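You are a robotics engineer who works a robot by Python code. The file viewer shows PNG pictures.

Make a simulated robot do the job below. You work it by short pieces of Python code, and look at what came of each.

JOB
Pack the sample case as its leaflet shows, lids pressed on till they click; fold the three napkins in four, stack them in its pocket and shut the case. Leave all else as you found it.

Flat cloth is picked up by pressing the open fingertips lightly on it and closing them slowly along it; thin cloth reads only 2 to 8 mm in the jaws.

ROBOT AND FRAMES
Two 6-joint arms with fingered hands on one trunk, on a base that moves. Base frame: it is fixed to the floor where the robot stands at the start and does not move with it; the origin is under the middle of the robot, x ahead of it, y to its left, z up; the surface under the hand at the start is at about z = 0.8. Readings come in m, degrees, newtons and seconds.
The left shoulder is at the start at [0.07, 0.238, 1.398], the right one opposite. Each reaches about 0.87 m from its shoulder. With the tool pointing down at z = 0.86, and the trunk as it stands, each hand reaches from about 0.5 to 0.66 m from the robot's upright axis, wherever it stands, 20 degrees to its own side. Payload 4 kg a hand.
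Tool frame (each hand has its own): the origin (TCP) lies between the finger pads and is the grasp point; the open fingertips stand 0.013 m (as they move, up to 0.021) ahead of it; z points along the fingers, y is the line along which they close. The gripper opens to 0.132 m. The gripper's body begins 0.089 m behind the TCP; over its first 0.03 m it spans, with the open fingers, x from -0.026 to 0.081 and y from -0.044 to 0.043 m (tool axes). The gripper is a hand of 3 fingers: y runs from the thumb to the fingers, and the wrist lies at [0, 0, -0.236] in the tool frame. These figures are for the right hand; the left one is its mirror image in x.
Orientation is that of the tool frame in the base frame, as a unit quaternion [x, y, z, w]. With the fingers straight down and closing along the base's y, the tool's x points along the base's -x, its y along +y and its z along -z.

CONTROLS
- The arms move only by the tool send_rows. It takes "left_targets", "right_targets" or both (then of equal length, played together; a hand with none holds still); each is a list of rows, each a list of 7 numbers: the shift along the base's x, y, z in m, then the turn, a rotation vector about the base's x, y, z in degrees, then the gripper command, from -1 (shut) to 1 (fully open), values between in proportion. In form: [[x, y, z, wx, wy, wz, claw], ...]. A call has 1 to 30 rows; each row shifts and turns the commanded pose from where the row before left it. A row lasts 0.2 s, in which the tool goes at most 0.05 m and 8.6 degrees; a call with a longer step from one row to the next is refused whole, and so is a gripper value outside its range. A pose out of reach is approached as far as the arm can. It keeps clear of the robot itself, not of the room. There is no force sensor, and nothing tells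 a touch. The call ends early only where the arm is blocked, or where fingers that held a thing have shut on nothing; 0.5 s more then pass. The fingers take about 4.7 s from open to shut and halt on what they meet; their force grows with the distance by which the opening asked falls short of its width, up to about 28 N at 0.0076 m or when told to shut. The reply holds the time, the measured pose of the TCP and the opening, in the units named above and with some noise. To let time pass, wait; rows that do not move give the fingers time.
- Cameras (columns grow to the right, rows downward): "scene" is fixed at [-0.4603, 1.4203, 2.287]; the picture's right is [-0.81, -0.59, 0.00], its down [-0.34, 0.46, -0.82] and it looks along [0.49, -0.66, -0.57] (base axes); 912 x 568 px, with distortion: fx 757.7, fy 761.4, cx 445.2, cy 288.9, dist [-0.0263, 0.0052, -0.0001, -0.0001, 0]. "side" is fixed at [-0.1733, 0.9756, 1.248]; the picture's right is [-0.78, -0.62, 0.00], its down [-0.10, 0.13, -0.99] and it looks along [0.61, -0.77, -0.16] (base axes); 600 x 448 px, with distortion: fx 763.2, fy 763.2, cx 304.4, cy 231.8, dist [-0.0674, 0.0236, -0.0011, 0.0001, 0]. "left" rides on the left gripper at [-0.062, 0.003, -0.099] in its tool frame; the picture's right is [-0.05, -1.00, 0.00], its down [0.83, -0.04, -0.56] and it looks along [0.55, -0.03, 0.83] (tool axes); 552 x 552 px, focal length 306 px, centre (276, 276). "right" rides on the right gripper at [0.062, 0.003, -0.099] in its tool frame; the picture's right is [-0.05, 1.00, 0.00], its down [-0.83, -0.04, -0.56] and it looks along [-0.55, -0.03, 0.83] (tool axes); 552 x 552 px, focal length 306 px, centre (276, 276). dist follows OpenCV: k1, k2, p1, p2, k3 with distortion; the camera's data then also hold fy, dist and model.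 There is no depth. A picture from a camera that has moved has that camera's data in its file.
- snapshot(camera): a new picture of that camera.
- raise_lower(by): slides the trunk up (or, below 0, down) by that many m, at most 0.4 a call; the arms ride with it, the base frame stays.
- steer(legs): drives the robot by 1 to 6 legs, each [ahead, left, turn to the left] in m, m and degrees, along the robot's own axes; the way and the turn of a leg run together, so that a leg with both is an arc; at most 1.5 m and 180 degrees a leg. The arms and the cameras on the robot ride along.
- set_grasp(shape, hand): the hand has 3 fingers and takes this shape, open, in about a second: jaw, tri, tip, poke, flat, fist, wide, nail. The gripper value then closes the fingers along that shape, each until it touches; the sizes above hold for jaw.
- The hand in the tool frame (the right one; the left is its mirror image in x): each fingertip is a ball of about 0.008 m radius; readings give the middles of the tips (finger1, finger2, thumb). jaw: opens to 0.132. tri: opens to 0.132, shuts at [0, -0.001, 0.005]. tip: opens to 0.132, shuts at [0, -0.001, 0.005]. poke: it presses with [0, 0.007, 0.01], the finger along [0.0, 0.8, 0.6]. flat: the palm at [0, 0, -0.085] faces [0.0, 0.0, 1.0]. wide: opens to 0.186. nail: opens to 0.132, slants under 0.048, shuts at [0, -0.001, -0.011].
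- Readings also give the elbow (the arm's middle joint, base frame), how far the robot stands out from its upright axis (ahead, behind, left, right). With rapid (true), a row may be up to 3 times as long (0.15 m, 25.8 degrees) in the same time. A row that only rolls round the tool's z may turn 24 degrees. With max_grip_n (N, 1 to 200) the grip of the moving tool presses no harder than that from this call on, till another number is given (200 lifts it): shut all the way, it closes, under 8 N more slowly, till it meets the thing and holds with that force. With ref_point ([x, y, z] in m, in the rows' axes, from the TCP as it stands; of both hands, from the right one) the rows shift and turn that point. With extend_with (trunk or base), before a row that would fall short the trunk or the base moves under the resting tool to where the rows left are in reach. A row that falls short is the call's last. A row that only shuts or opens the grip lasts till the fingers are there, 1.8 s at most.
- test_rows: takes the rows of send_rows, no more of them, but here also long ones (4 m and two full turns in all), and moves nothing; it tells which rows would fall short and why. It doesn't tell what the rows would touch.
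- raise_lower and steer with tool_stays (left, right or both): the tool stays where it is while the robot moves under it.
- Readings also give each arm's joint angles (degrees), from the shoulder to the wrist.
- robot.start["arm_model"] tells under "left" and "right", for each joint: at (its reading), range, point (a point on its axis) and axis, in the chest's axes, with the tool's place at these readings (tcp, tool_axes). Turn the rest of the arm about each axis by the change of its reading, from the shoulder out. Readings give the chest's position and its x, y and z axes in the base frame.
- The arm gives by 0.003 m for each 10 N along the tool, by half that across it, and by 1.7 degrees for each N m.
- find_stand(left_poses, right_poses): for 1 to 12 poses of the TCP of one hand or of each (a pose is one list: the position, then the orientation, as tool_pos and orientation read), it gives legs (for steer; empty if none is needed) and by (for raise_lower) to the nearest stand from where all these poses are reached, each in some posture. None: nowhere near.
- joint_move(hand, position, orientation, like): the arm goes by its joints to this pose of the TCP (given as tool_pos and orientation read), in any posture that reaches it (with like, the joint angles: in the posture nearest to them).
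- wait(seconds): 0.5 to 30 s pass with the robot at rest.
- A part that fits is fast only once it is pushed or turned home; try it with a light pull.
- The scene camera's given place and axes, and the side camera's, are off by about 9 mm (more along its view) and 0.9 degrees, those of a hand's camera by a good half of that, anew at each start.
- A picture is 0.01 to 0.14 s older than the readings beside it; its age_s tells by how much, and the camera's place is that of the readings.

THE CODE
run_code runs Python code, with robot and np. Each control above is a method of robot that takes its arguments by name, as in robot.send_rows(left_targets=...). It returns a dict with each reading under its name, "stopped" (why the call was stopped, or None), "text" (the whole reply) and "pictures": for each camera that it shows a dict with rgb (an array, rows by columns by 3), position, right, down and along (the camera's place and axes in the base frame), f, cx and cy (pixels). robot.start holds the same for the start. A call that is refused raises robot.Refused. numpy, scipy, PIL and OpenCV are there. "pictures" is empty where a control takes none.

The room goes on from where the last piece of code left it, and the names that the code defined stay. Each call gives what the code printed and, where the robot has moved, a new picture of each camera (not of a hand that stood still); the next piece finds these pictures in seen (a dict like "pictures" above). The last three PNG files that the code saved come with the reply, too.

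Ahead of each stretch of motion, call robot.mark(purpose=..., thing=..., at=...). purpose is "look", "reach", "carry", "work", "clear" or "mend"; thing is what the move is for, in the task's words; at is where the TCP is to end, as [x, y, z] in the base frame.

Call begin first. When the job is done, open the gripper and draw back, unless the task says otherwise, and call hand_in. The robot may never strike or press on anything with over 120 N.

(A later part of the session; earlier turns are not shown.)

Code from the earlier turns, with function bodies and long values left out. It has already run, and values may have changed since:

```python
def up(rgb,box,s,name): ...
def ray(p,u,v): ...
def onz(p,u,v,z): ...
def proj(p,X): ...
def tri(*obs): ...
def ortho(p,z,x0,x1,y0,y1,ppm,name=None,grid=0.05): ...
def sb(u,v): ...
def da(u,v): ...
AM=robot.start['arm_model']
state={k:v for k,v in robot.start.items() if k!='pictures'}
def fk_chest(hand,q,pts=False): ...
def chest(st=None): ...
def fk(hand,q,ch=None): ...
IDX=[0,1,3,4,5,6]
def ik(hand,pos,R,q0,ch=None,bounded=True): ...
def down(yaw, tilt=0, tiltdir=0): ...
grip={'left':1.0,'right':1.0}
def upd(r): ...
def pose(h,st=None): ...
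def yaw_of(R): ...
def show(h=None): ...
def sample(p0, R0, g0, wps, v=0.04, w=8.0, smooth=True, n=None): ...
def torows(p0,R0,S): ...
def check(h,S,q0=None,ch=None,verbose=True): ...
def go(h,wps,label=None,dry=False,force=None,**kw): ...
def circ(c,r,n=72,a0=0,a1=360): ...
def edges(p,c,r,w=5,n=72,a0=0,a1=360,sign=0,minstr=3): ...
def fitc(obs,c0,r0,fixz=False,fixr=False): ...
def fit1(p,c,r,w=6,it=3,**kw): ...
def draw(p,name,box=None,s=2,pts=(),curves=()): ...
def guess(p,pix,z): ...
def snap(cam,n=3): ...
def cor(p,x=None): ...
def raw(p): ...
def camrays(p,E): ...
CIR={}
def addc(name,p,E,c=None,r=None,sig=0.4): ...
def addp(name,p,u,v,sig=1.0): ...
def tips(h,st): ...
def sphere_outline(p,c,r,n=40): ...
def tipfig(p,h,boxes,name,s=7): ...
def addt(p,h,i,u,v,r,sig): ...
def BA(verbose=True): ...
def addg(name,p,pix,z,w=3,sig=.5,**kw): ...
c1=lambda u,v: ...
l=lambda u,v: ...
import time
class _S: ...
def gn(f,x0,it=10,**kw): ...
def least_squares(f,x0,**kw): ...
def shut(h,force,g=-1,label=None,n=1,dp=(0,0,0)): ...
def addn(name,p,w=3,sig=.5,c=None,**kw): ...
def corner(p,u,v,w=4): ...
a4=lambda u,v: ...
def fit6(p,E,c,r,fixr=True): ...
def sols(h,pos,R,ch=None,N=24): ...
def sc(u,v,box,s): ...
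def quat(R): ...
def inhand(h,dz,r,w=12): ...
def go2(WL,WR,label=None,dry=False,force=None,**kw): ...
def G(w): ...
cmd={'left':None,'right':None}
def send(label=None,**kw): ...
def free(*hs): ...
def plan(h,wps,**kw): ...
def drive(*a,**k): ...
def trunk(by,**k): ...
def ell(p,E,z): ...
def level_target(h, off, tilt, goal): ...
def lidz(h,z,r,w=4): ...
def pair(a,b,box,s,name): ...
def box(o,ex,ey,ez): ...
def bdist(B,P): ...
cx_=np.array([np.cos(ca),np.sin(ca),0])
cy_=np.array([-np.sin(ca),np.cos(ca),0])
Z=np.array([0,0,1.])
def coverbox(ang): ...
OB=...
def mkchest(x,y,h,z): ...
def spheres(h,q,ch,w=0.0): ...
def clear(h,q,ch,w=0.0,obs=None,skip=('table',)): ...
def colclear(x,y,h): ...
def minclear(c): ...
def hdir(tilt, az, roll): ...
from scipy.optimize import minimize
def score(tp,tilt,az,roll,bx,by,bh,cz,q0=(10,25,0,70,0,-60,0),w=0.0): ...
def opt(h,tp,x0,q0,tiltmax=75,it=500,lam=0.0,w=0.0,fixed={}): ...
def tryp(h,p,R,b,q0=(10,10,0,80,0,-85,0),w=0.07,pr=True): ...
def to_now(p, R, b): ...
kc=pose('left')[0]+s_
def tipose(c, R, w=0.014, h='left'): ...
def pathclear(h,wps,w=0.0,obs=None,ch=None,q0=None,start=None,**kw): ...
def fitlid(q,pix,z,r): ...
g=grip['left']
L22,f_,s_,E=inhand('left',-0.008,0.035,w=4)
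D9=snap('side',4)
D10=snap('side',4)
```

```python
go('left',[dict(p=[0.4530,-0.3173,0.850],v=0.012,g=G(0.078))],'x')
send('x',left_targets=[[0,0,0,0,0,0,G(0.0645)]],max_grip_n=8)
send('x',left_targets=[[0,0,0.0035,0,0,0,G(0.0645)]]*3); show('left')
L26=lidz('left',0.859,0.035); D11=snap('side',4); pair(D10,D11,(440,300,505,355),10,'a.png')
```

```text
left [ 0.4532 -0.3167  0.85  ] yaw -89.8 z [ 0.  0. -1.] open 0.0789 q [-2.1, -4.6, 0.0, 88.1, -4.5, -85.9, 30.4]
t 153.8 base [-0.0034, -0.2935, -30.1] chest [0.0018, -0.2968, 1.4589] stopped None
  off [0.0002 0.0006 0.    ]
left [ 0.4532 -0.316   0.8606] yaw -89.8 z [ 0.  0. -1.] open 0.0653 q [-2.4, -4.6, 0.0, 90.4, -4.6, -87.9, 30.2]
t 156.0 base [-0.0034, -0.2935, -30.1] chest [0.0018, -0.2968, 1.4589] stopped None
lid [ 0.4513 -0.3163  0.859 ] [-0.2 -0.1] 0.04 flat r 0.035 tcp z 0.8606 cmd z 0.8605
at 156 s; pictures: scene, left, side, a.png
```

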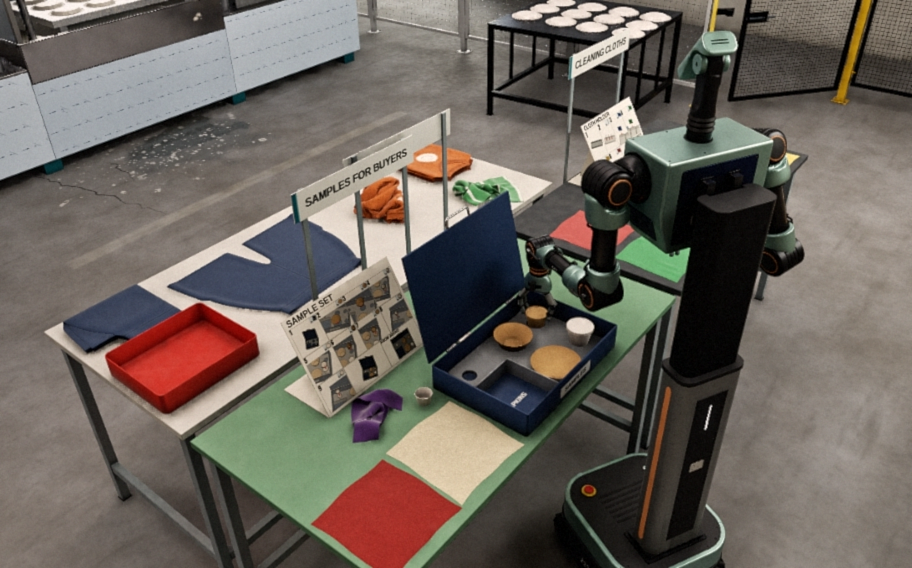

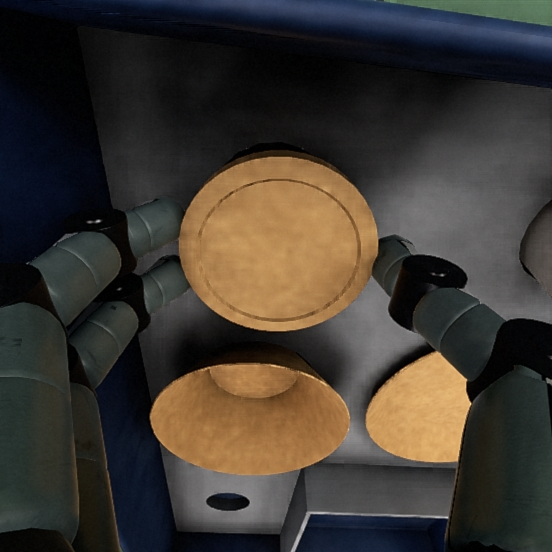

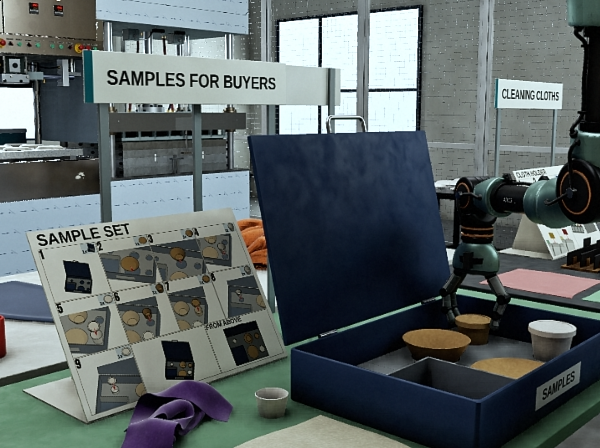

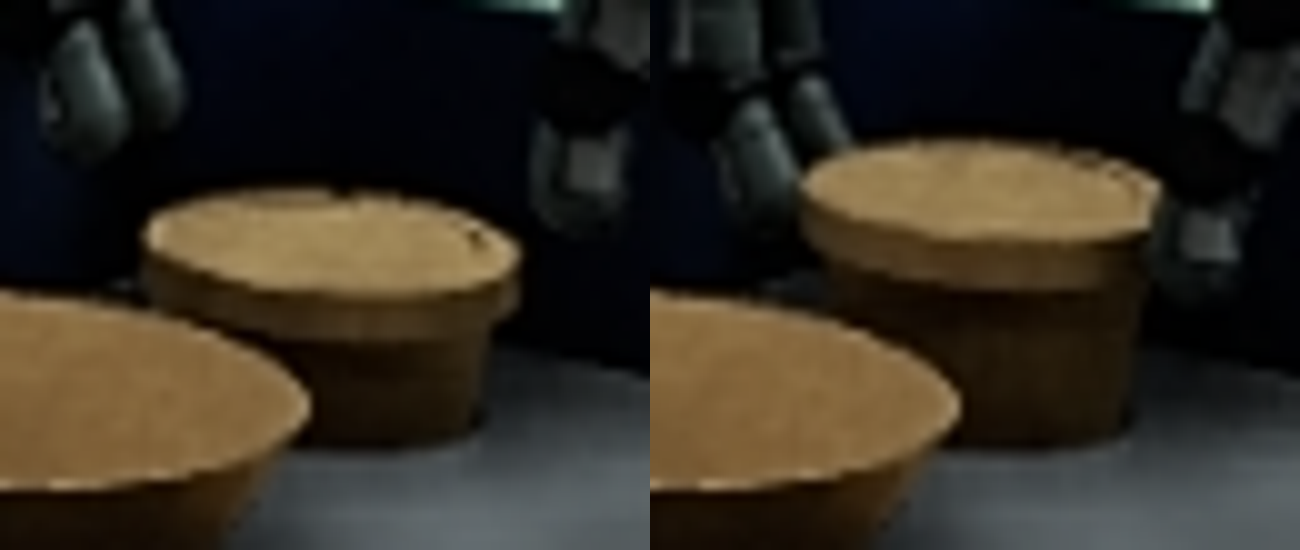

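```python
p=cmd['left'][0]
go('left',[dict(p=[p[0]+0.002,p[1]-0.001,0.850],v=0.005)],'x')
robot.mark(purpose='clear',thing='kraft cup',at=[0.42,-0.2,0.945])
send('x',left_targets=[[0,0,0,0,0,0,G(0.079)]])
L27=lidz('left',0.8484,0.035)
B3=(0.05,0.02,-31); p,R=to_now([0.485,0.165,0.94],down(250),B3); print(p)
W=[dict(p=[0.454,-0.317,0.885],v=0.025),dict(p=[0.44,-0.28,0.935],R=down(262),g=G(0.072)),dict(p=p,R=R)]
pathclear('left',W[1:],w=0.075,start=(np.array(W[0]['p']),down(270),0))
go('left',W,'x')
robot.mark(purpose='reach',thing='small cup',at=[0.5413,0.1615,0.826])
drive(*B3)
L28=snap('left'); addn('scup',L28,w=3)
```

```text
left [ 0.4554 -0.3179  0.8501] yaw -89.8 z [ 0.  0. -1.] open 0.0653 q [-1.6, -4.5, 0.0, 87.6, -4.5, -85.9, 30.4]
t 157.3 base [-0.0034, -0.2935, -30.1] chest [0.0019, -0.2968, 1.4589] stopped None
  off [0.0004 0.0004 0.0001]
lid [ 0.4531 -0.3186  0.8485] [-0.5 -0. ] 0.04 flat r 0.035 tcp z 0.8501 cmd z 0.85
[ 0.4293 -0.1417  0.94  ]
left n 7 maxerr 0.00 qmin [ -25.   -4.    0.   98.   -4. -101.   22.] qmax [ -4.  34.   0. 118.  31. -89.  27.] end [-25.  34.   0. 118.  31. -89.  26.]
   {'cover': (0.03, 35, 'row', 0), 'case': (0.0, 40, 'row', 0)}
left [ 0.4299 -0.1406  0.9398] yaw -109.0 z [ 0.003 -0.    -1.   ] open 0.0714 q [-25.2, 34.5, 0.0, 118.6, 30.7, -88.9, 27.0]
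t 160.5 base [-0.0034, -0.2935, -30.1] chest [0.0018, -0.2955, 1.4589] stopped None
  off [ 0.0006  0.0011 -0.0002]
left [0.4876 0.1695 0.9398] yaw -109.6 z [ 0.003 -0.    -1.   ] open 0.0714 q [-25.2, 34.5, 0.0, 118.8, 30.7, -89.0, 27.1]
right [ 0.1754 -0.3696  0.9756] yaw -121.2 z [ 0.003  0.004 -1.   ] open 0.0918 q [-20.1, 13.8, 0.0, 126.4, 13.7, -105.3, 8.9]
t 163.2 base [0.0611, 0.0187, -30.9] chest [0.0582, 0.0204, 1.4589] stopped None
scup left [-0.0003 -0.0004  0.    ] 0.0252 0.02 67
at 163 s; pictures: scene, right, left, side
```

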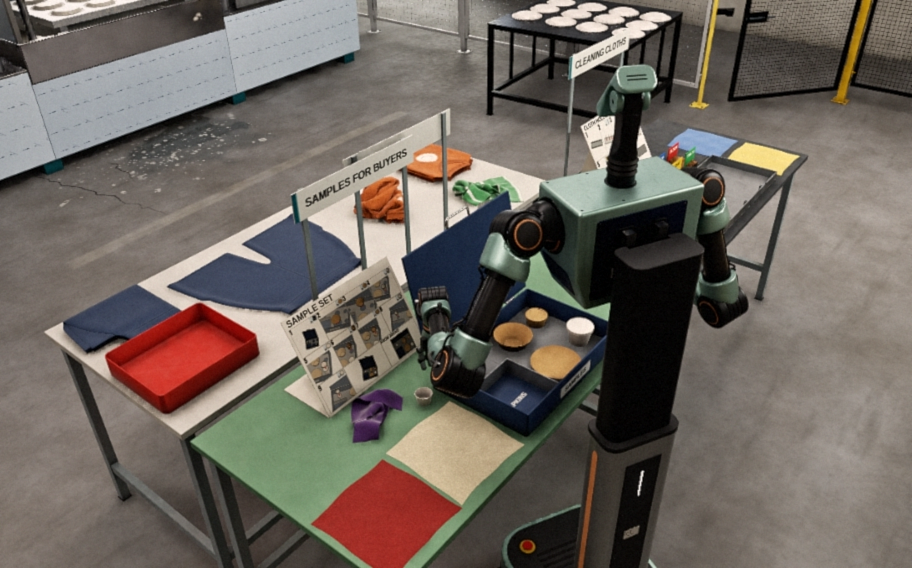

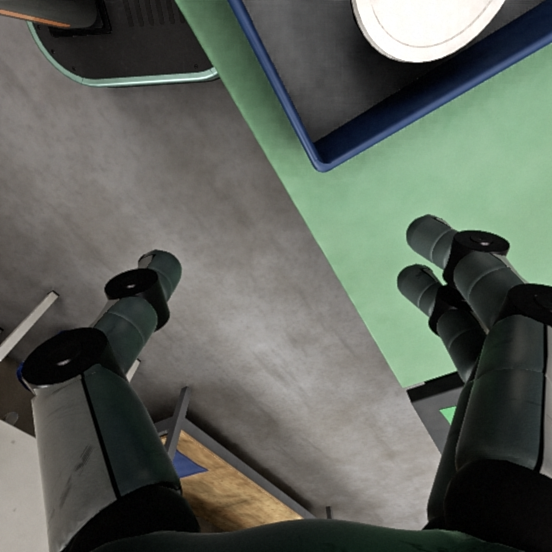

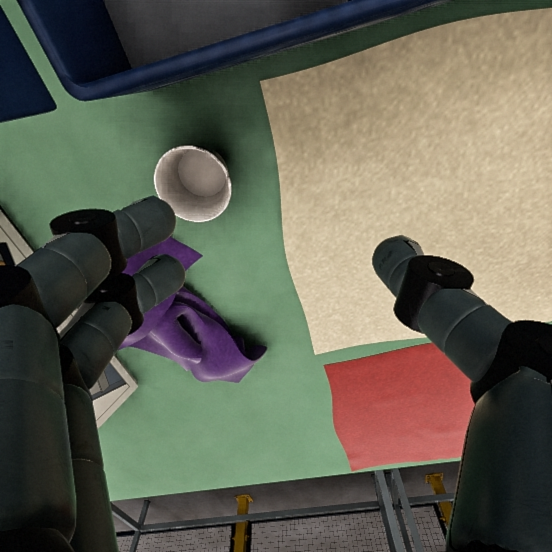

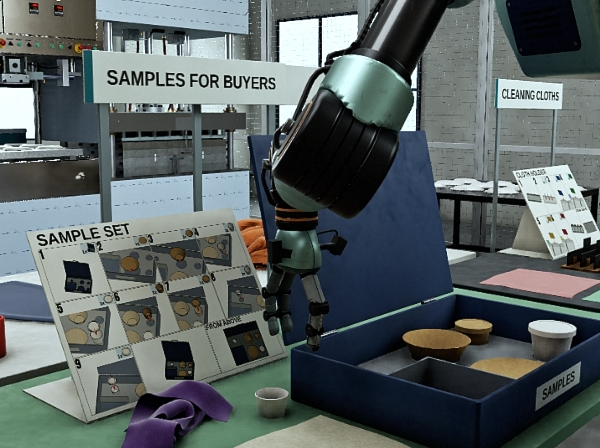

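```python
c=np.array([0.541,0.1612])
W=[dict(p=[0.535,0.165,0.885],R=down(250),g=G(0.07)),dict(p=[c[0],c[1],0.855],v=0.03),dict(p=[c[0],c[1],0.8287],v=0.02,g=G(0.066))]
pathclear('left',W,w=0.07,v=0.02)
go('left',W,'at scup')
L29,f_,s_,E=inhand('left',0.003,0.0254,w=4)
```

```text
left n 7 maxerr 0.00 qmin [-23.  21.   0.  88.  21. -89.  10.] qmax [-11.  33.   0. 116.  30. -78.  25.] end [-11.  21.   0.  88.  21. -78.  10.]
   {'cover': (0.018, 34, 'row', 3), 'case': (0.028, 27, 'row', 6)}
left [0.5405 0.1603 0.8286] yaw -110.1 z [-0.001  0.002 -1.   ] open 0.066 q [-11.4, 21.5, 0.0, 88.8, 21.6, -77.5, 10.3]
t 164.9 base [0.0611, 0.0186, -31.0] chest [0.0581, 0.0191, 1.4589] stopped None
  off [-0.0005 -0.0009 -0.0001]
in hand flat [0.0004 0.001  0.003 ] 0.0251 | 6dof [0.0006 0.0017 0.0018] [-0.2 -0.4] 0.05
at 165 s; pictures: scene, left, side
```

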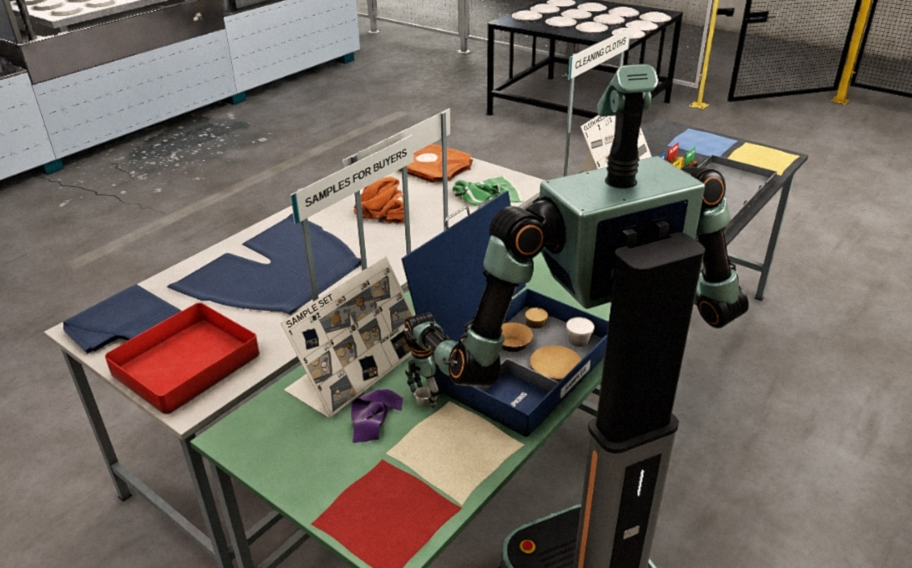

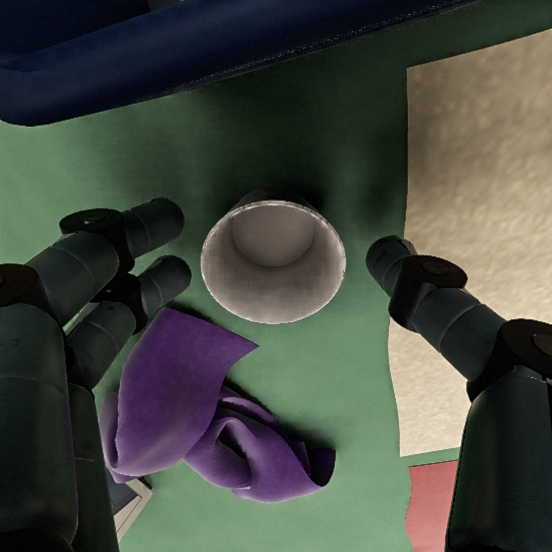

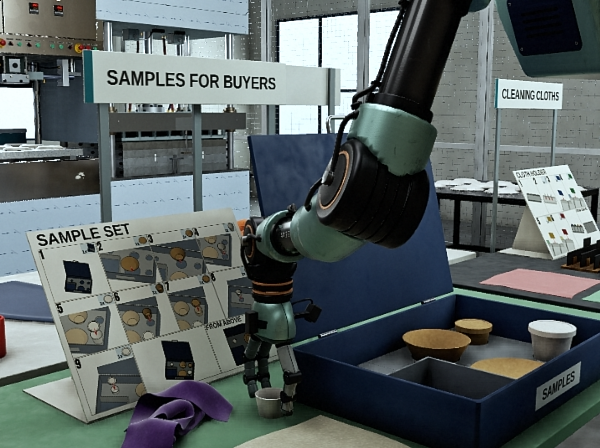

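```python
send('x',left_targets=[[0.0005,0.001,-0.001,0,0,0,G(0.058)],[0,0,0,0,0,0,G(0.039)]],max_grip_n=8); show('left'); print(state['left_fingertips'])
zs=pose('left')[0][2]; hs=CIR['hs']; print(hs)
robot.mark(purpose='carry',thing='small cup',at=[hs[0],hs[1],zs+0.0045])
W=[dict(p=[0.541,0.162,0.85],R=down(250),v=0.015),dict(p=[0.515,0.168,0.925],R=down(238)),dict(p=[0.478,0.09,0.94],R=down(205)),dict(p=[0.478,0.015,0.925],R=down(180)),dict(p=[0.484,0.011,0.895])]
OB2={k:v for k,v in OB.items()}; OB2['case']=box([0.229,0.120,0.80],cx_*0.328,-cy_*0.008,Z*0.085); OB2['back']=box([0.229,0.120,0.80]+cx_*0.320,cx_*0.008,-cy_*0.493,Z*0.085); OB2['front']=box([0.229,0.120,0.80],cx_*0.008,-cy_*0.493,Z*0.085)
OB2['pk1']=box([0.229,0.120,0.80]+cx_*0.192,cx_*0.004,-cy_*0.187,Z*0.055); OB2['pk2']=box([0.229,0.120,0.80]-cy_*0.183,cx_*0.196,-cy_*0.004,Z*0.055)
pathclear('left',W+[dict(p=[hs[0],hs[1],0.832])],w=0.045,obs=OB2); go('left',W+[dict(p=[hs[0],hs[1],0.832])],dry=True)
go('left',W,'scup over')
L30,f_,s_,E=inhand('left',0.004,0.0254,w=4)
draw(cor(L30),'a.png',(160,110,400,350),5,pts=[E],curves=[circ(hs,hs[3])])
```

```text
left [0.5416 0.1615 0.8277] yaw -110.1 z [ 0.  0. -1.] open 0.0405 q [-11.3, 21.7, 0.0, 88.5, 21.8, -77.3, 10.2]
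t 166.8 base [0.0611, 0.0186, -30.9] chest [0.0582, 0.0191, 1.4589] stopped None
[[-0.0125, 0.0278, 0.0051], [0.0119, 0.0279, 0.0049], [-0.0005, -0.0277, 0.0043]]
[0.4869 0.011  0.8162 0.0229]
left n 15 maxerr 0.00 qmin [ -19.   -5.    0.   89.   -5. -101.  -61.] qmax [ -6.  31.   0. 116.  29. -78.  12.] end [ -6.  -4.   0.  89.  -4. -83. -59.]
   {'cover': (0.015, 34, 'row', 2), 'case': (0.021, 38, 'row', 14), 'back': (0.026, 35, 'row', 2), 'pk1': (0.047, 35, 'row', 13), 'pk2': (0.059, 34, 'row', 14)}
left n 15 maxerr 0.00 qmin [ -19.   -5.    0.   89.   -5. -101.  -61.] qmax [ -6.  31.   0. 116.  29. -78.  12.] end [ -6.  -4.   0.  89.  -4. -83. -59.]
every row is in reach
left fingertips at the last pose, as now bent (base frame): [[0.475, -0.019, 0.827], [0.499, -0.019, 0.827], [0.487, 0.037, 0.828]]
left [0.4841 0.01   0.8953] yaw -179.9 z [-0.004 -0.    -1.   ] open 0.0401 q [-8.1, -5.3, 0.0, 102.4, -5.2, -94.4, -60.2]
t 169.9 base [0.0611, 0.0186, -30.9] chest [0.0583, 0.0184, 1.4589] stopped None
  off [ 0.0001 -0.001   0.0003]
in hand flat [-0.0003 -0.0011  0.004 ] 0.0247 | 6dof [ 0.0012 -0.0011  0.002 ] [ 1.3 -0.6] 0.1
at 170 s; pictures: scene, left, side, a.png
```

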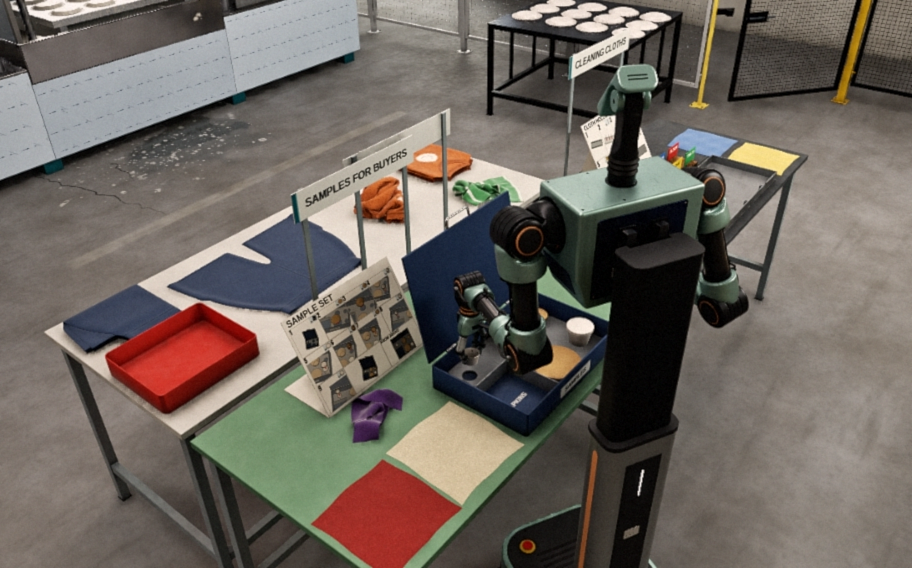

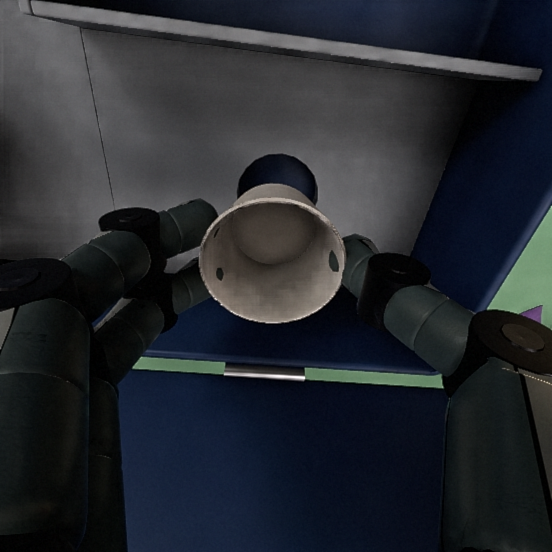

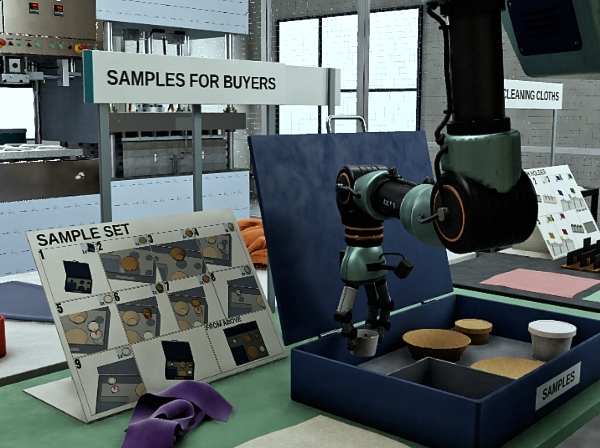

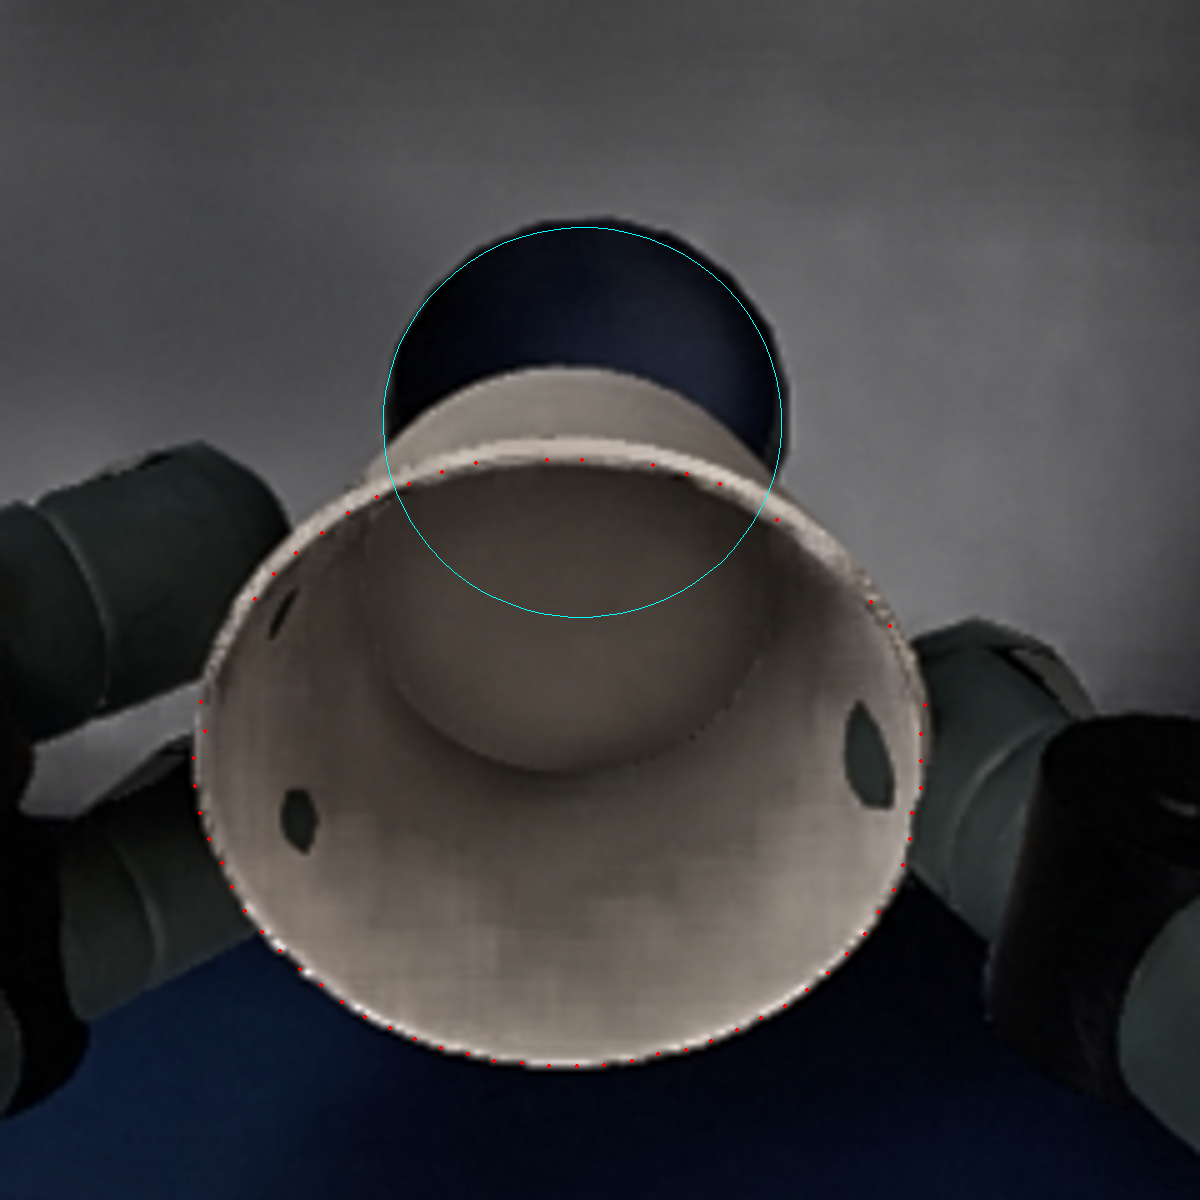

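```python
free(); T=np.array([0.486,0.0127,zs+0.0045])
go('left',[dict(p=T+[0,0,0.022],R=down(180),v=0.025),dict(p=T,v=0.012)],'scup in')
robot.mark(purpose='clear',thing='small cup',at=[0.47,0.2,0.96])
send('x',left_targets=[[0,0,0,0,0,0,G(0.062)]]); show('left')
L31=snap('left',5); q=cor(L31); p=pose('left')[0]
draw(q,'a.png',(180,170,370,340),6,curves=[circ([0.486,0.0117,0.836],0.0254)])
```

```text
left [0.4857 0.0124 0.8326] yaw 179.7 z [ 0.008 -0.    -1.   ] open 0.0405 q [-7.2, -4.0, 0.0, 90.1, -4.2, -82.4, -59.4]
t 171.4 base [0.0611, 0.0186, -30.9] chest [0.0579, 0.0184, 1.4589] stopped None
  off [-0.0003 -0.0003  0.0004]
left [0.4852 0.0123 0.8325] yaw 179.7 z [ 0.008 -0.    -1.   ] open 0.0609 q [-7.2, -4.0, 0.0, 90.1, -4.2, -82.5, -59.5]
t 172.7 base [0.0611, 0.0186, -30.9] chest [0.0579, 0.0183, 1.4589] stopped None
at 173 s; pictures: scene, left, side, a.png
```

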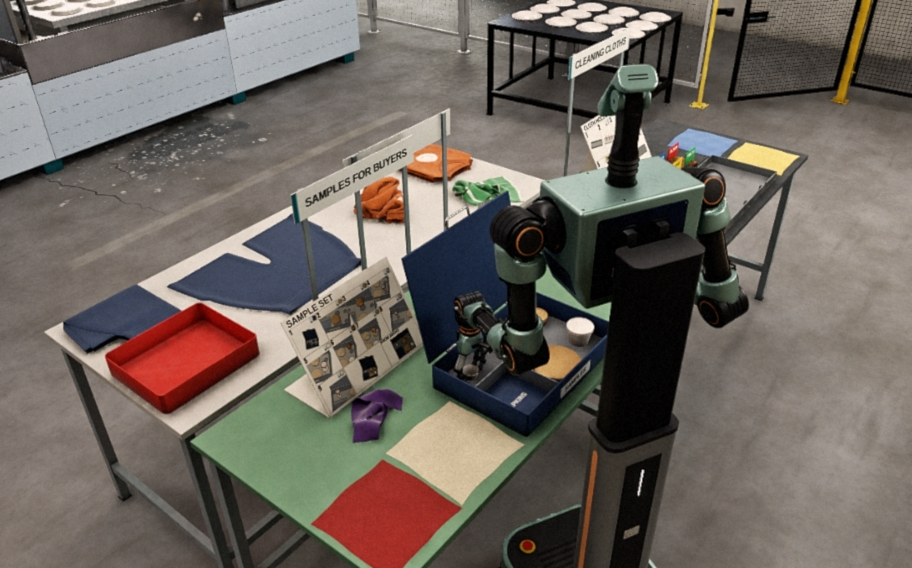

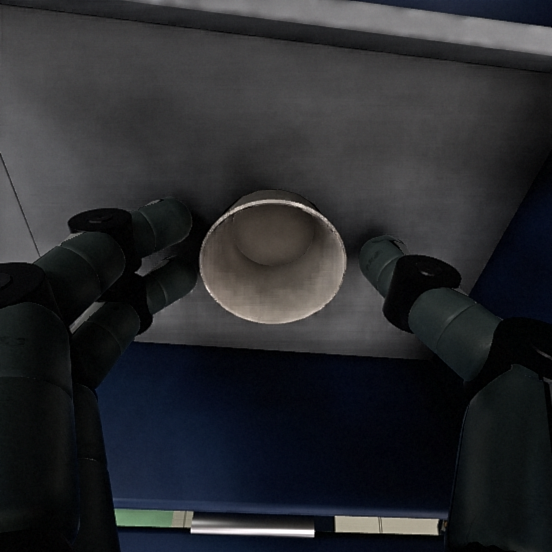

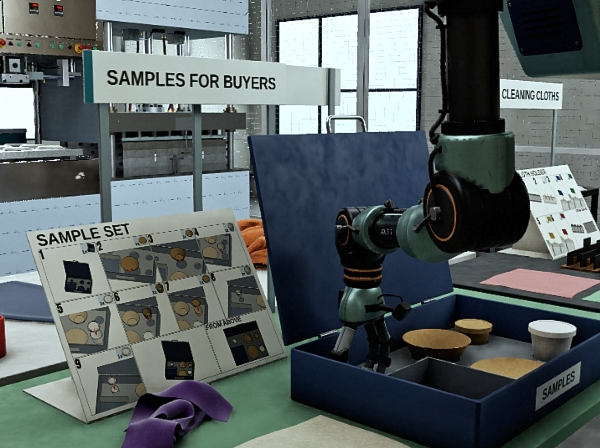

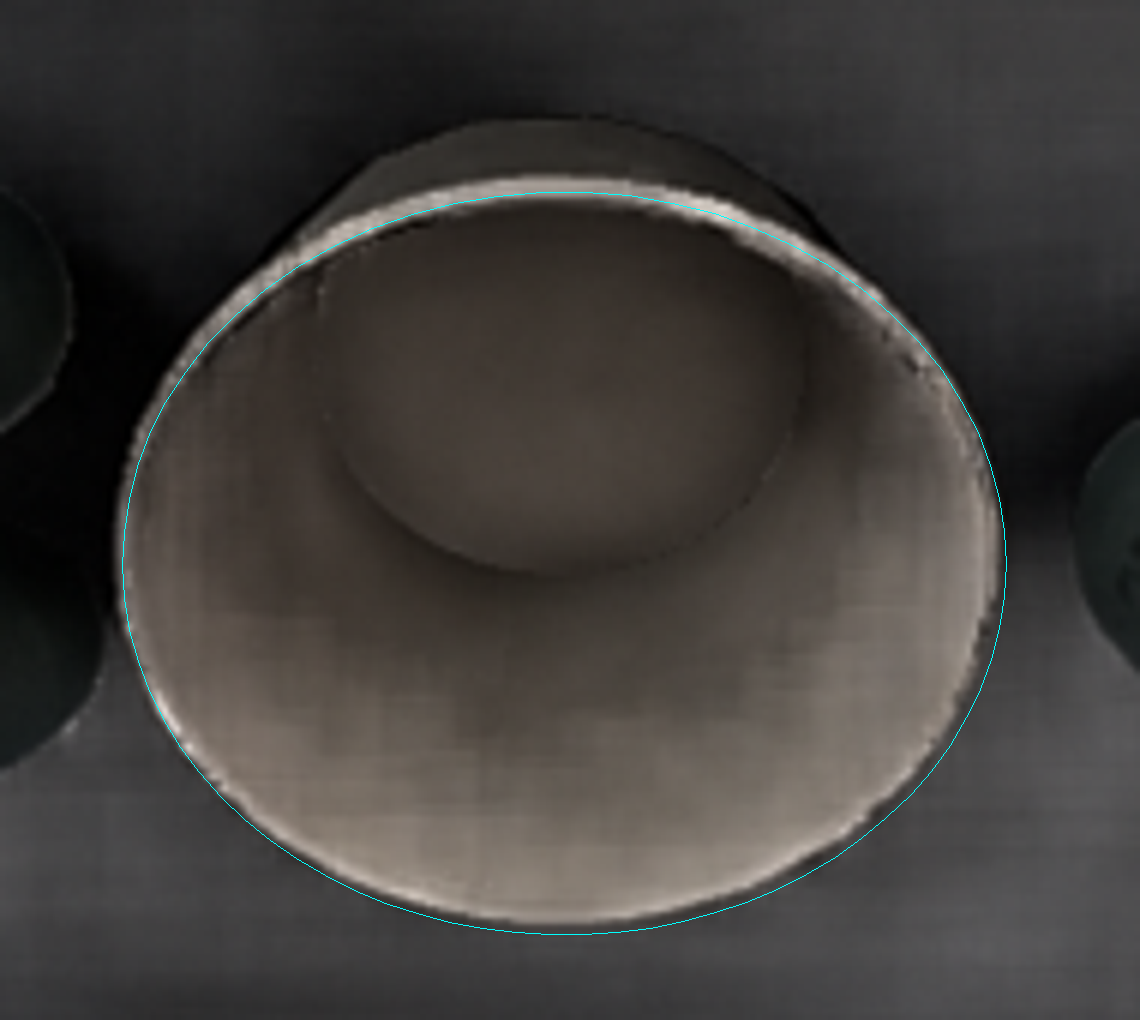

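```python
scp=np.array([0.4852,0.0113,0.836])
def spheres(h,q,ch,w=0.0):
    p,R,o=fk(h,q,ch); S=[]; sgn=1 if h=='right' else -1
    sh,el,wr=o[1],o[3],o[5]
    for t in np.linspace(0,1,6): S.append((*(sh+(el-sh)*t),0.052))
    ax=np.cross(el-sh,wr-el); ax/=np.linalg.norm(ax)+1e-9
    for s in(-.022,.022): S.append((*(el+ax*s),0.052))
    for t in np.linspace(0.15,1,10): S.append((*(el+(wr-el)*t),0.044 if t<.5 else 0.038))
    ax=np.cross(wr-el,R[:,2]); ax/=np.linalg.norm(ax)+1e-9
    for s in(-.016,.016): S.append((*(wr+ax*s),0.039))
    for z in(-.21,-.19,-.17): S.append((*(p+R[:,2]*z),0.035))
    for z in(-.145,-.125): 
        for y in(-.012,.012): S.append((*(p+R@[0,y,z]),0.036))
    S.append((*(p+R@[sgn*0.068,0,-0.108]),0.022)); S.append((*(p+R@[sgn*0.045,0,-0.13]),0.015))
    nb=len(S)
    for sy in(1,-1):
        for x in((.012,-.012) if sy>0 else (0,)):
            for y,z,r in((0.03,-0.085,.014),(0.043+w*.2,-0.048,.0135),(0.026+w*.36,-0.017,.011),(0.008+w/2,0.005,.008)): S.append((*(p+R@[x,sy*y,z]),r))
    return np.array(S),nb
res=[]; t0=time.time(); cp=[0.622,-0.128,0.809]
for bh in(-35,-45,-55,-65):
  for bx,by in((0.13,0.05),(0.13,0.15),(0.13,0.25),(0.17,0.1),(0.17,0.2)):
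    cc_=colclear(bx,by,bh)
    if cc_<0.03: continue
    for cz in(1.34,1.28,1.22):
      for tilt,az in((55,-110),(62,-108),(68,-106)):
        R=hdir(tilt,az,180); ch=mkchest(bx,by,bh,cz); q_,e=ik('left',tipose(cp,R),R,(0,30,0,80,95,-50,0),ch); c=clear('left',q_,ch,0.014)
        if e<0.1: res.append((min(v[0] for k,v in c.items() if k not in('case',)),bh,bx,by,cz,tilt,az,round(cc_,3),q_.round(),{k:v for k,v in c.items() if v[0]<.05}))
res.sort(key=lambda x:-x[0])
for b_ in res[:25]: print(*b_)
print(time.time()-t0)
```

```text
0.027 -55 0.13 0.05 1.22 68 -106 0.04 [-33.  59.   0. 106. 137. -33. -10.] {'cover': (0.027, 25), 'case': (0.015, 38), 'leaf': (0.041, 30), 'table': (0.042, 25)}
0.027 -65 0.13 0.25 1.28 68 -106 0.031 [ -6.  29.   0.  85.  97. -43.  10.] {'cover': (0.027, 15), 'case': (0.015, 38), 'leaf': (0.041, 30), 'table': (0.042, 25)}
0.027 -65 0.13 0.25 1.22 68 -106 0.031 [ -8.  35.   0.  97.  93. -41.  23.] {'cover': (0.027, 25), 'case': (0.015, 38), 'leaf': (0.038, 19), 'table': (0.042, 25)}
0.026 -55 0.13 0.15 1.22 68 -106 0.045 [-11.  35.   0. 101.  96. -48.  18.] {'cover': (0.026, 15), 'case': (0.015, 38), 'leaf': (0.039, 19), 'table': (0.042, 25)}
0.023 -55 0.13 0.05 1.22 62 -108 0.04 [-32.  62.   0. 109. 127. -32.   2.] {'cover': (0.023, 38), 'case': (0.016, 38), 'leaf': (0.045, 30)}
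0.023 -55 0.13 0.25 1.22 68 -106 0.051 [  5.  18.   0.  90.  78. -57.  22.] {'cover': (0.023, 15), 'case': (0.015, 38), 'leaf': (0.038, 19), 'table': (0.042, 25)}
0.023 -65 0.13 0.25 1.22 62 -108 0.031 [ -6.  36.   0.  98.  84. -47.  32.] {'cover': (0.023, 38), 'case': (0.016, 38), 'leaf': (0.044, 19)}
0.021 -55 0.13 0.15 1.22 62 -108 0.045 [ -9.  35.   0. 102.  87. -53.  26.] {'cover': (0.021, 15), 'case': (0.016, 38), 'leaf': (0.044, 19)}
0.021 -65 0.13 0.25 1.28 62 -108 0.031 [ -4.  30.   0.  88.  86. -47.  19.] {'cover': (0.021, 15), 'case': (0.016, 38), 'leaf': (0.045, 30)}
0.02 -65 0.13 0.25 1.34 68 -106 0.031 [ -1.  24.   0.  71. 102. -46.  -5.] {'cover': (0.02, 15), 'case': (0.015, 38), 'leaf': (0.041, 30), 'table': (0.042, 25)}
0.019 -55 0.13 0.05 1.28 68 -106 0.04 [-26.  44.   0.  95. 123. -44. -10.] {'cover': (0.019, 15), 'case': (0.015, 38), 'leaf': (0.041, 30), 'table': (0.042, 25)}
0.019 -55 0.13 0.15 1.28 68 -106 0.045 [ -9.  28.   0.  89.  97. -51.   6.] {'cover': (0.019, 15), 'case': (0.015, 38), 'leaf': (0.041, 30), 'table': (0.042, 25)}
0.019 -65 0.13 0.25 1.22 55 -110 0.031 [ -2.  35.   0.  99.  75. -55.  40.] {'cover': (0.019, 38), 'case': (0.017, 38)}
0.018 -55 0.13 0.05 1.22 55 -110 0.04 [-30.  65.   0. 111. 112. -34.  18.] {'cover': (0.018, 14), 'case': (0.017, 38)}
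0.018 -55 0.13 0.25 1.28 68 -106 0.051 [  6.  15.   0.  78.  82. -55.   9.] {'cover': (0.018, 15), 'case': (0.015, 38), 'leaf': (0.041, 19), 'table': (0.042, 25)}
0.017 -55 0.13 0.25 1.22 62 -108 0.051 [  8.  18.   0.  91.  70. -63.  28.] {'cover': (0.017, 15), 'case': (0.016, 38), 'leaf': (0.044, 19)}
0.016 -45 0.13 0.05 1.22 68 -106 0.06 [-12.  36.   0. 101. 100. -56.  12.] {'cover': (0.016, 15), 'case': (0.015, 38), 'leaf': (0.04, 19), 'table': (0.042, 25)}
0.015 -55 0.13 0.05 1.28 62 -108 0.04 [-25.  46.   0.  98. 113. -44.   1.] {'cover': (0.015, 14), 'case': (0.016, 38), 'leaf': (0.045, 30)}
0.014 -45 0.13 0.15 1.22 68 -106 0.065 [  2.  17.   0.  94.  80. -65.  18.] {'cover': (0.014, 15), 'case': (0.015, 38), 'leaf': (0.039, 19), 'table': (0.042, 25)}
0.014 -65 0.13 0.25 1.34 62 -108 0.031 [ -1.  24.   0.  74.  91. -48.   5.] {'cover': (0.014, 15), 'case': (0.016, 38), 'leaf': (0.045, 30)}
0.013 -45 0.13 0.25 1.22 68 -106 0.071 [ 15.   4.   0.  80.  67. -66.  17.] {'cover': (0.013, 15), 'case': (0.015, 38), 'leaf': (0.039, 19), 'table': (0.042, 25)}
0.013 -55 0.13 0.15 1.28 62 -108 0.045 [ -7.  29.   0.  92.  88. -54.  15.] {'cover': (0.013, 15), 'case': (0.016, 38), 'leaf': (0.045, 30)}
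0.013 -55 0.13 0.25 1.34 68 -106 0.051 [ 10.  13.   0.  62.  88. -54.  -5.] {'cover': (0.013, 15), 'case': (0.015, 38), 'leaf': (0.041, 30), 'table': (0.042, 25)}
0.012 -55 0.13 0.15 1.34 68 -106 0.045 [ -5.  23.   0.  75. 100. -53.  -7.] {'cover': (0.012, 14), 'case': (0.015, 38), 'leaf': (0.041, 30), 'table': (0.042, 25)}
0.012 -65 0.13 0.25 1.28 55 -110 0.031 [ -1.  29.   0.  90.  76. -54.  28.] {'cover': (0.012, 14), 'case': (0.017, 38)}
3.0839478969573975
at 173 s; pictures: none, as the robot has not moved
```

```python
B4=(0.125,0.15,-58); ch4=mkchest(*B4,1.229)
Re=hdir(50,-100,180); Pe=np.array([0.60,0.22,0.90])
Rc=hdir(66,-107,180)
WI=[dict(p=[0.622,0.12,0.865],R=hdir(62,-100,180)),dict(p=tipose([0.626,0.0,0.832],hdir(65,-103,180)),R=hdir(65,-103,180)),dict(p=tipose([0.624,-0.10,0.828],Rc),R=Rc)]
WO=[dict(p=tipose([0.624,-0.130,0.809],Rc),R=Rc),dict(p=tipose([0.632,-0.02,0.809],hdir(62,-103,180)),R=hdir(62,-103,180)),dict(p=tipose([0.63,0.085,0.809],hdir(50,-100,180)),R=hdir(50,-100,180)),
    dict(p=tipose([0.61,0.15,0.809],hdir(40,-100,180)),R=hdir(40,-100,180)),dict(p=tipose([0.545,0.18,0.809],hdir(30,-105,180)),R=hdir(30,-105,180))]
qe,e=ik('left',Pe,Re,(0,30,0,100,70,-60,20),ch4); print(qe.round(),e)
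qs=pathclear('left',WI,w=0.014,ch=ch4,q0=qe,start=(Pe,Re,0),v=0.015)
qs=pathclear('left',WO,w=0.014,ch=ch4,q0=qs[-1],start=(WI[-1]['p'],Rc,0),v=0.015)
for cz in(1.40,1.45):
    tryp('left',[0.552,0.172,0.814],down(235),(*B4,cz),w=0.07); tryp('left',[0.51,0.17,0.92],down(225),(*B4,cz),w=0.06); tryp('left',[0.48,0.02,0.92],down(180),(*B4,cz),w=0.06); tryp('left',[0.4852,0.0113,0.848],down(180),(*B4,cz),w=0.06)
p,R=to_now(Pe+[0,0,0.23],Re,B4); print(p,R[:,2])
W0=[dict(p=[0.485,0.012,0.875],R=down(180),v=0.025,g=G(0.062)),dict(p=[0.465,0.04,0.95],R=down(195),g=G(0.05)),dict(p=[0.45,0.17,1.03],R=hdir(20,-100,150)),dict(p=p,R=R,g=G(0.014))]
pathclear('left',W0,w=0.05,obs=OB2); go('left',W0,dry=True)
qR=state['right_joint angles']
for s in np.linspace(0,1,5):
    b=np.array(state['robot x, y, heading'])*(1-s)+np.array(B4)*s
    print(minclear(clear('left',qe,mkchest(*b,1.459),.014)),minclear(clear('right',qR,mkchest(*b,1.459),.09,skip=())),minclear(clear('left',qe,mkchest(*B4,1.459-.23*s),.014)),minclear(clear('right',qR,mkchest(*B4,1.459-.23*s),.09,skip=())),round(colclear(*b),3))
```

```text
[-50.  73.   0.  67. 164. -85. -38.] 14.682953986120708
left n 23 maxerr 14.36 qmin [-49.  50.   0.  68. 112. -84. -37.] qmax [-21.  72.   0. 109. 164. -24.  13.] end [-21.  50.   0. 105. 112. -38.  13.]
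   {'cover': (0.005, 38, 'row', 18), 'case': (0.012, 38, 'row', 18), 'leaf': (-0.043, 19, 'row', 2), 'sign': (0.058, 18, 'row', 2), 'table': (0.017, 26, 'row', 6)}
left n 27 maxerr 11.69 qmin [-66.  41.   0.  96.   9. -51. -30.] qmax [-15.  84.   0. 144. 164. -20. 124.] end [-66.  82.   0. 144.  11. -51. 122.]
   {'cover': (0.013, 38, 'row', 0), 'case': (-0.008, 35, 'row', 25), 'leaf': (0.004, 30, 'row', 16), 'table': (-0.011, 26, 'row', 24)}
[0.552 0.172 0.814] (0.125, 0.15, -58, 1.4) [-40.  37.   0. 113.  30. -70.  38.] 0.0 {'cover': (0.027, 26), 'case': (0.017, 27)} col 0.044
[0.51 0.17 0.92] (0.125, 0.15, -58, 1.4) [-53.  64.   0. 137.  35. -69.  57.] 0.0 {'cover': (0.03, 30), 'case': (0.035, 36)} col 0.044
[0.48 0.02 0.92] (0.125, 0.15, -58, 1.4) [ -19.   -2.    0.  127.   -2. -108.  -33.] 0.0 {'cover': (0.059, 32), 'case': (0.022, 32)} col 0.044
[0.485 0.011 0.848] (0.125, 0.15, -58, 1.4) [-19.  -1.   0. 114.  -1. -95. -33.] 0.0 {'cover': (0.043, 30), 'case': (-0.05, 32)} col 0.044
[0.552 0.172 0.814] (0.125, 0.15, -58, 1.45) [-35.  29.   0. 102.  26. -66.  29.] 0.0 {'cover': (0.027, 26), 'case': (0.017, 27)} col 0.044
[0.51 0.17 0.92] (0.125, 0.15, -58, 1.45) [-47.  41.   0. 128.  28. -75.  38.] 0.0 {'cover': (0.03, 30), 'case': (0.035, 36)} col 0.044
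[0.48 0.02 0.92] (0.125, 0.15, -58, 1.45) [-21.  -2.   0. 119.  -2. -98. -33.] 0.0 {'cover': (0.059, 32), 'case': (0.022, 32)} col 0.044
[0.485 0.011 0.848] (0.125, 0.15, -58, 1.45) [-18.  -1.   0. 104.  -1. -86. -32.] 0.0 {'cover': (0.043, 30), 'case': (-0.05, 32)} col 0.044
[0.4521 0.2973 1.13  ] [ 0.2252 -0.7322 -0.6428]
left n 22 maxerr 20.51 qmin [ -66.   -4.    0.   92.  -17. -107.  -60.] qmax [ -7.  90.   0. 144.  67. -40. 140.] end [-66.  68.   0. 144. -17. -57. 138.]
   {'cover': (0.043, 30, 'row', 0), 'case': (0.02, 38, 'row', 0), 'back': (0.03, 30, 'row', 0), 'pk1': (0.046, 35, 'row', 0), 'pk2': (0.061, 35, 'row', 0)}
left n 22 maxerr 20.51 qmin [ -66.   -4.    0.   92.  -17. -107.  -60.] qmax [ -7.  90.   0. 144.  67. -40. 140.] end [-66.  68.   0. 144. -17. -57. 138.]
left hand would fall short: row 15, 16, 17, 18, 19, 20, 21, 22 (row 15: the arm can't take that pose from this posture; short by 0.005 m and 2.0 degrees; the last pose is in reach with the trunk moved by -0.55 m; with extend_with the robot looks for a place from which the rows are in reach)
left fingertips at the last pose, as now bent (base frame): [[0.492, 0.297, 1.136], [0.487, 0.312, 1.118], [0.414, 0.282, 1.127]]
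0.21 0.08 0.065 0.138 0.156
0.174 0.079 0.029 0.114 0.128
0.144 0.089 0.001 0.091 0.1
0.11 0.11 -0.025 0.07 0.072
0.065 0.138 -0.035 0.063 0.044
at 173 s; pictures: scene, side
```

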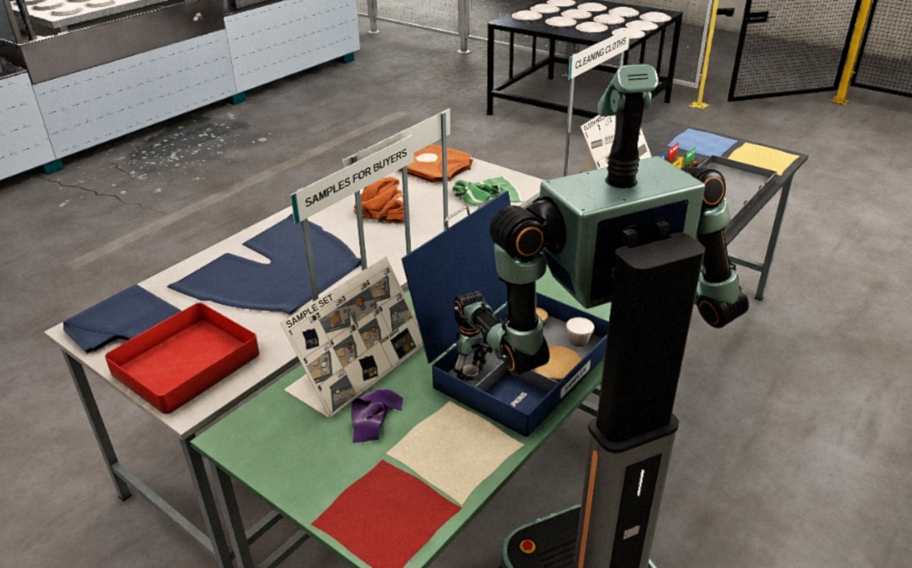

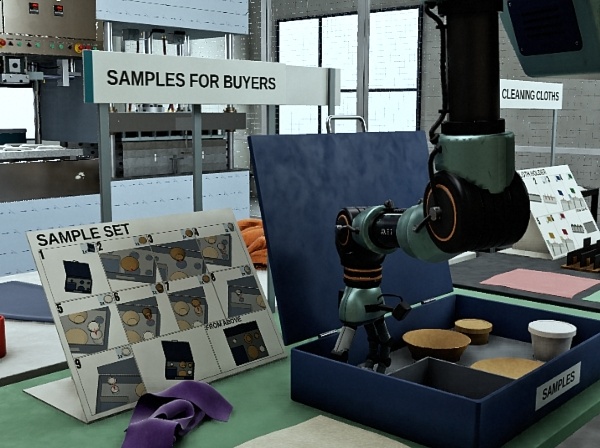

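```python
KP=[[0.624,-0.130,0.809],[0.632,-0.02,0.809],[0.632,0.085,0.809],[0.61,0.155,0.809],[0.545,0.18,0.809]]
rgL=np.array(AM['left']['range'])[IDX]
def evalpath(v,pr=False):
    bx,by,bh,cz,t1,a1,t2,a2,t3,a3=v; ch=mkchest(bx,by,bh,cz); q=np.array([5,25,0,70,90,-50,10.]); cs=[colclear(bx,by,bh)-0.005]; E=0
    ts=[(t1,a1),(t2,a2),(t3,a3),(t3-8,a3),(t3-16,a3-5)]
    for c,(t,a) in zip(KP,ts):
        R=hdir(t,a,180); q,e=ik('left',tipose(c,R),R,q,ch); E+=e; cl=clear('left',q,ch,0.014)
        cs+=[cl['cover'][0],cl['leaf'][0],cl['case'][0]+0.01,cl['table'][0]+.01,(np.minimum(q[IDX]-rgL[:,0],rgL[:,1]-q[IDX]).min()-3)*.01,(q[3]-30)*.005,(80-q[1])*.005]
        if pr: print(round(t),round(a),q.round(),round(e,2),{k:x for k,x in cl.items() if x[0]<.05})
    return E*.05+np.log(np.exp(-np.array(cs)/.004).sum())*.004
x0=np.array([0.12,0.30,-62,1.28,66,-107,58,-104,42,-104]); scl=np.array([.02,.03,6,.04,4,3,5,3,6,5])
t0=time.time(); s=minimize(lambda x:evalpath(x0+x*scl),np.zeros(10),method='Nelder-Mead',options=dict(maxfev=500,initial_simplex=np.vstack([np.zeros(10),np.eye(10)])))
v=x0+s.x*scl; print(v.round(3),s.fun,colclear(*v[:3]),time.time()-t0); evalpath(v,True)
```

```text
[   0.13     0.291  -60.567    1.31    70.563 -107.99    63.245 -110.89
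   54.705 -112.163] -0.020973964331342673 0.04118765064978225 75.04075574874878
71 -108 [ 10.  17.   0.  64.  93. -53.  -3.] 0.0 {'cover': (0.028, 14), 'case': (0.02, 38), 'leaf': (0.03, 19), 'table': (0.036, 25)}
63 -111 [ -5.  30.   0.  81.  96. -53.   4.] 0.0 {'cover': (0.028, 38), 'case': (0.023, 38), 'leaf': (0.026, 30)}
55 -112 [-23.  47.   0.  94. 105. -45.   6.] 0.0 {'cover': (0.035, 27), 'case': (0.027, 39), 'leaf': (0.034, 30)}
47 -112 [-42.  63.   0. 106. 113. -28.   8.] 0.0 {}
39 -117 [-51.  67.   0. 119.  82. -25.  35.] 0.0 {}
at 173 s; pictures: none, as the robot has not moved
```

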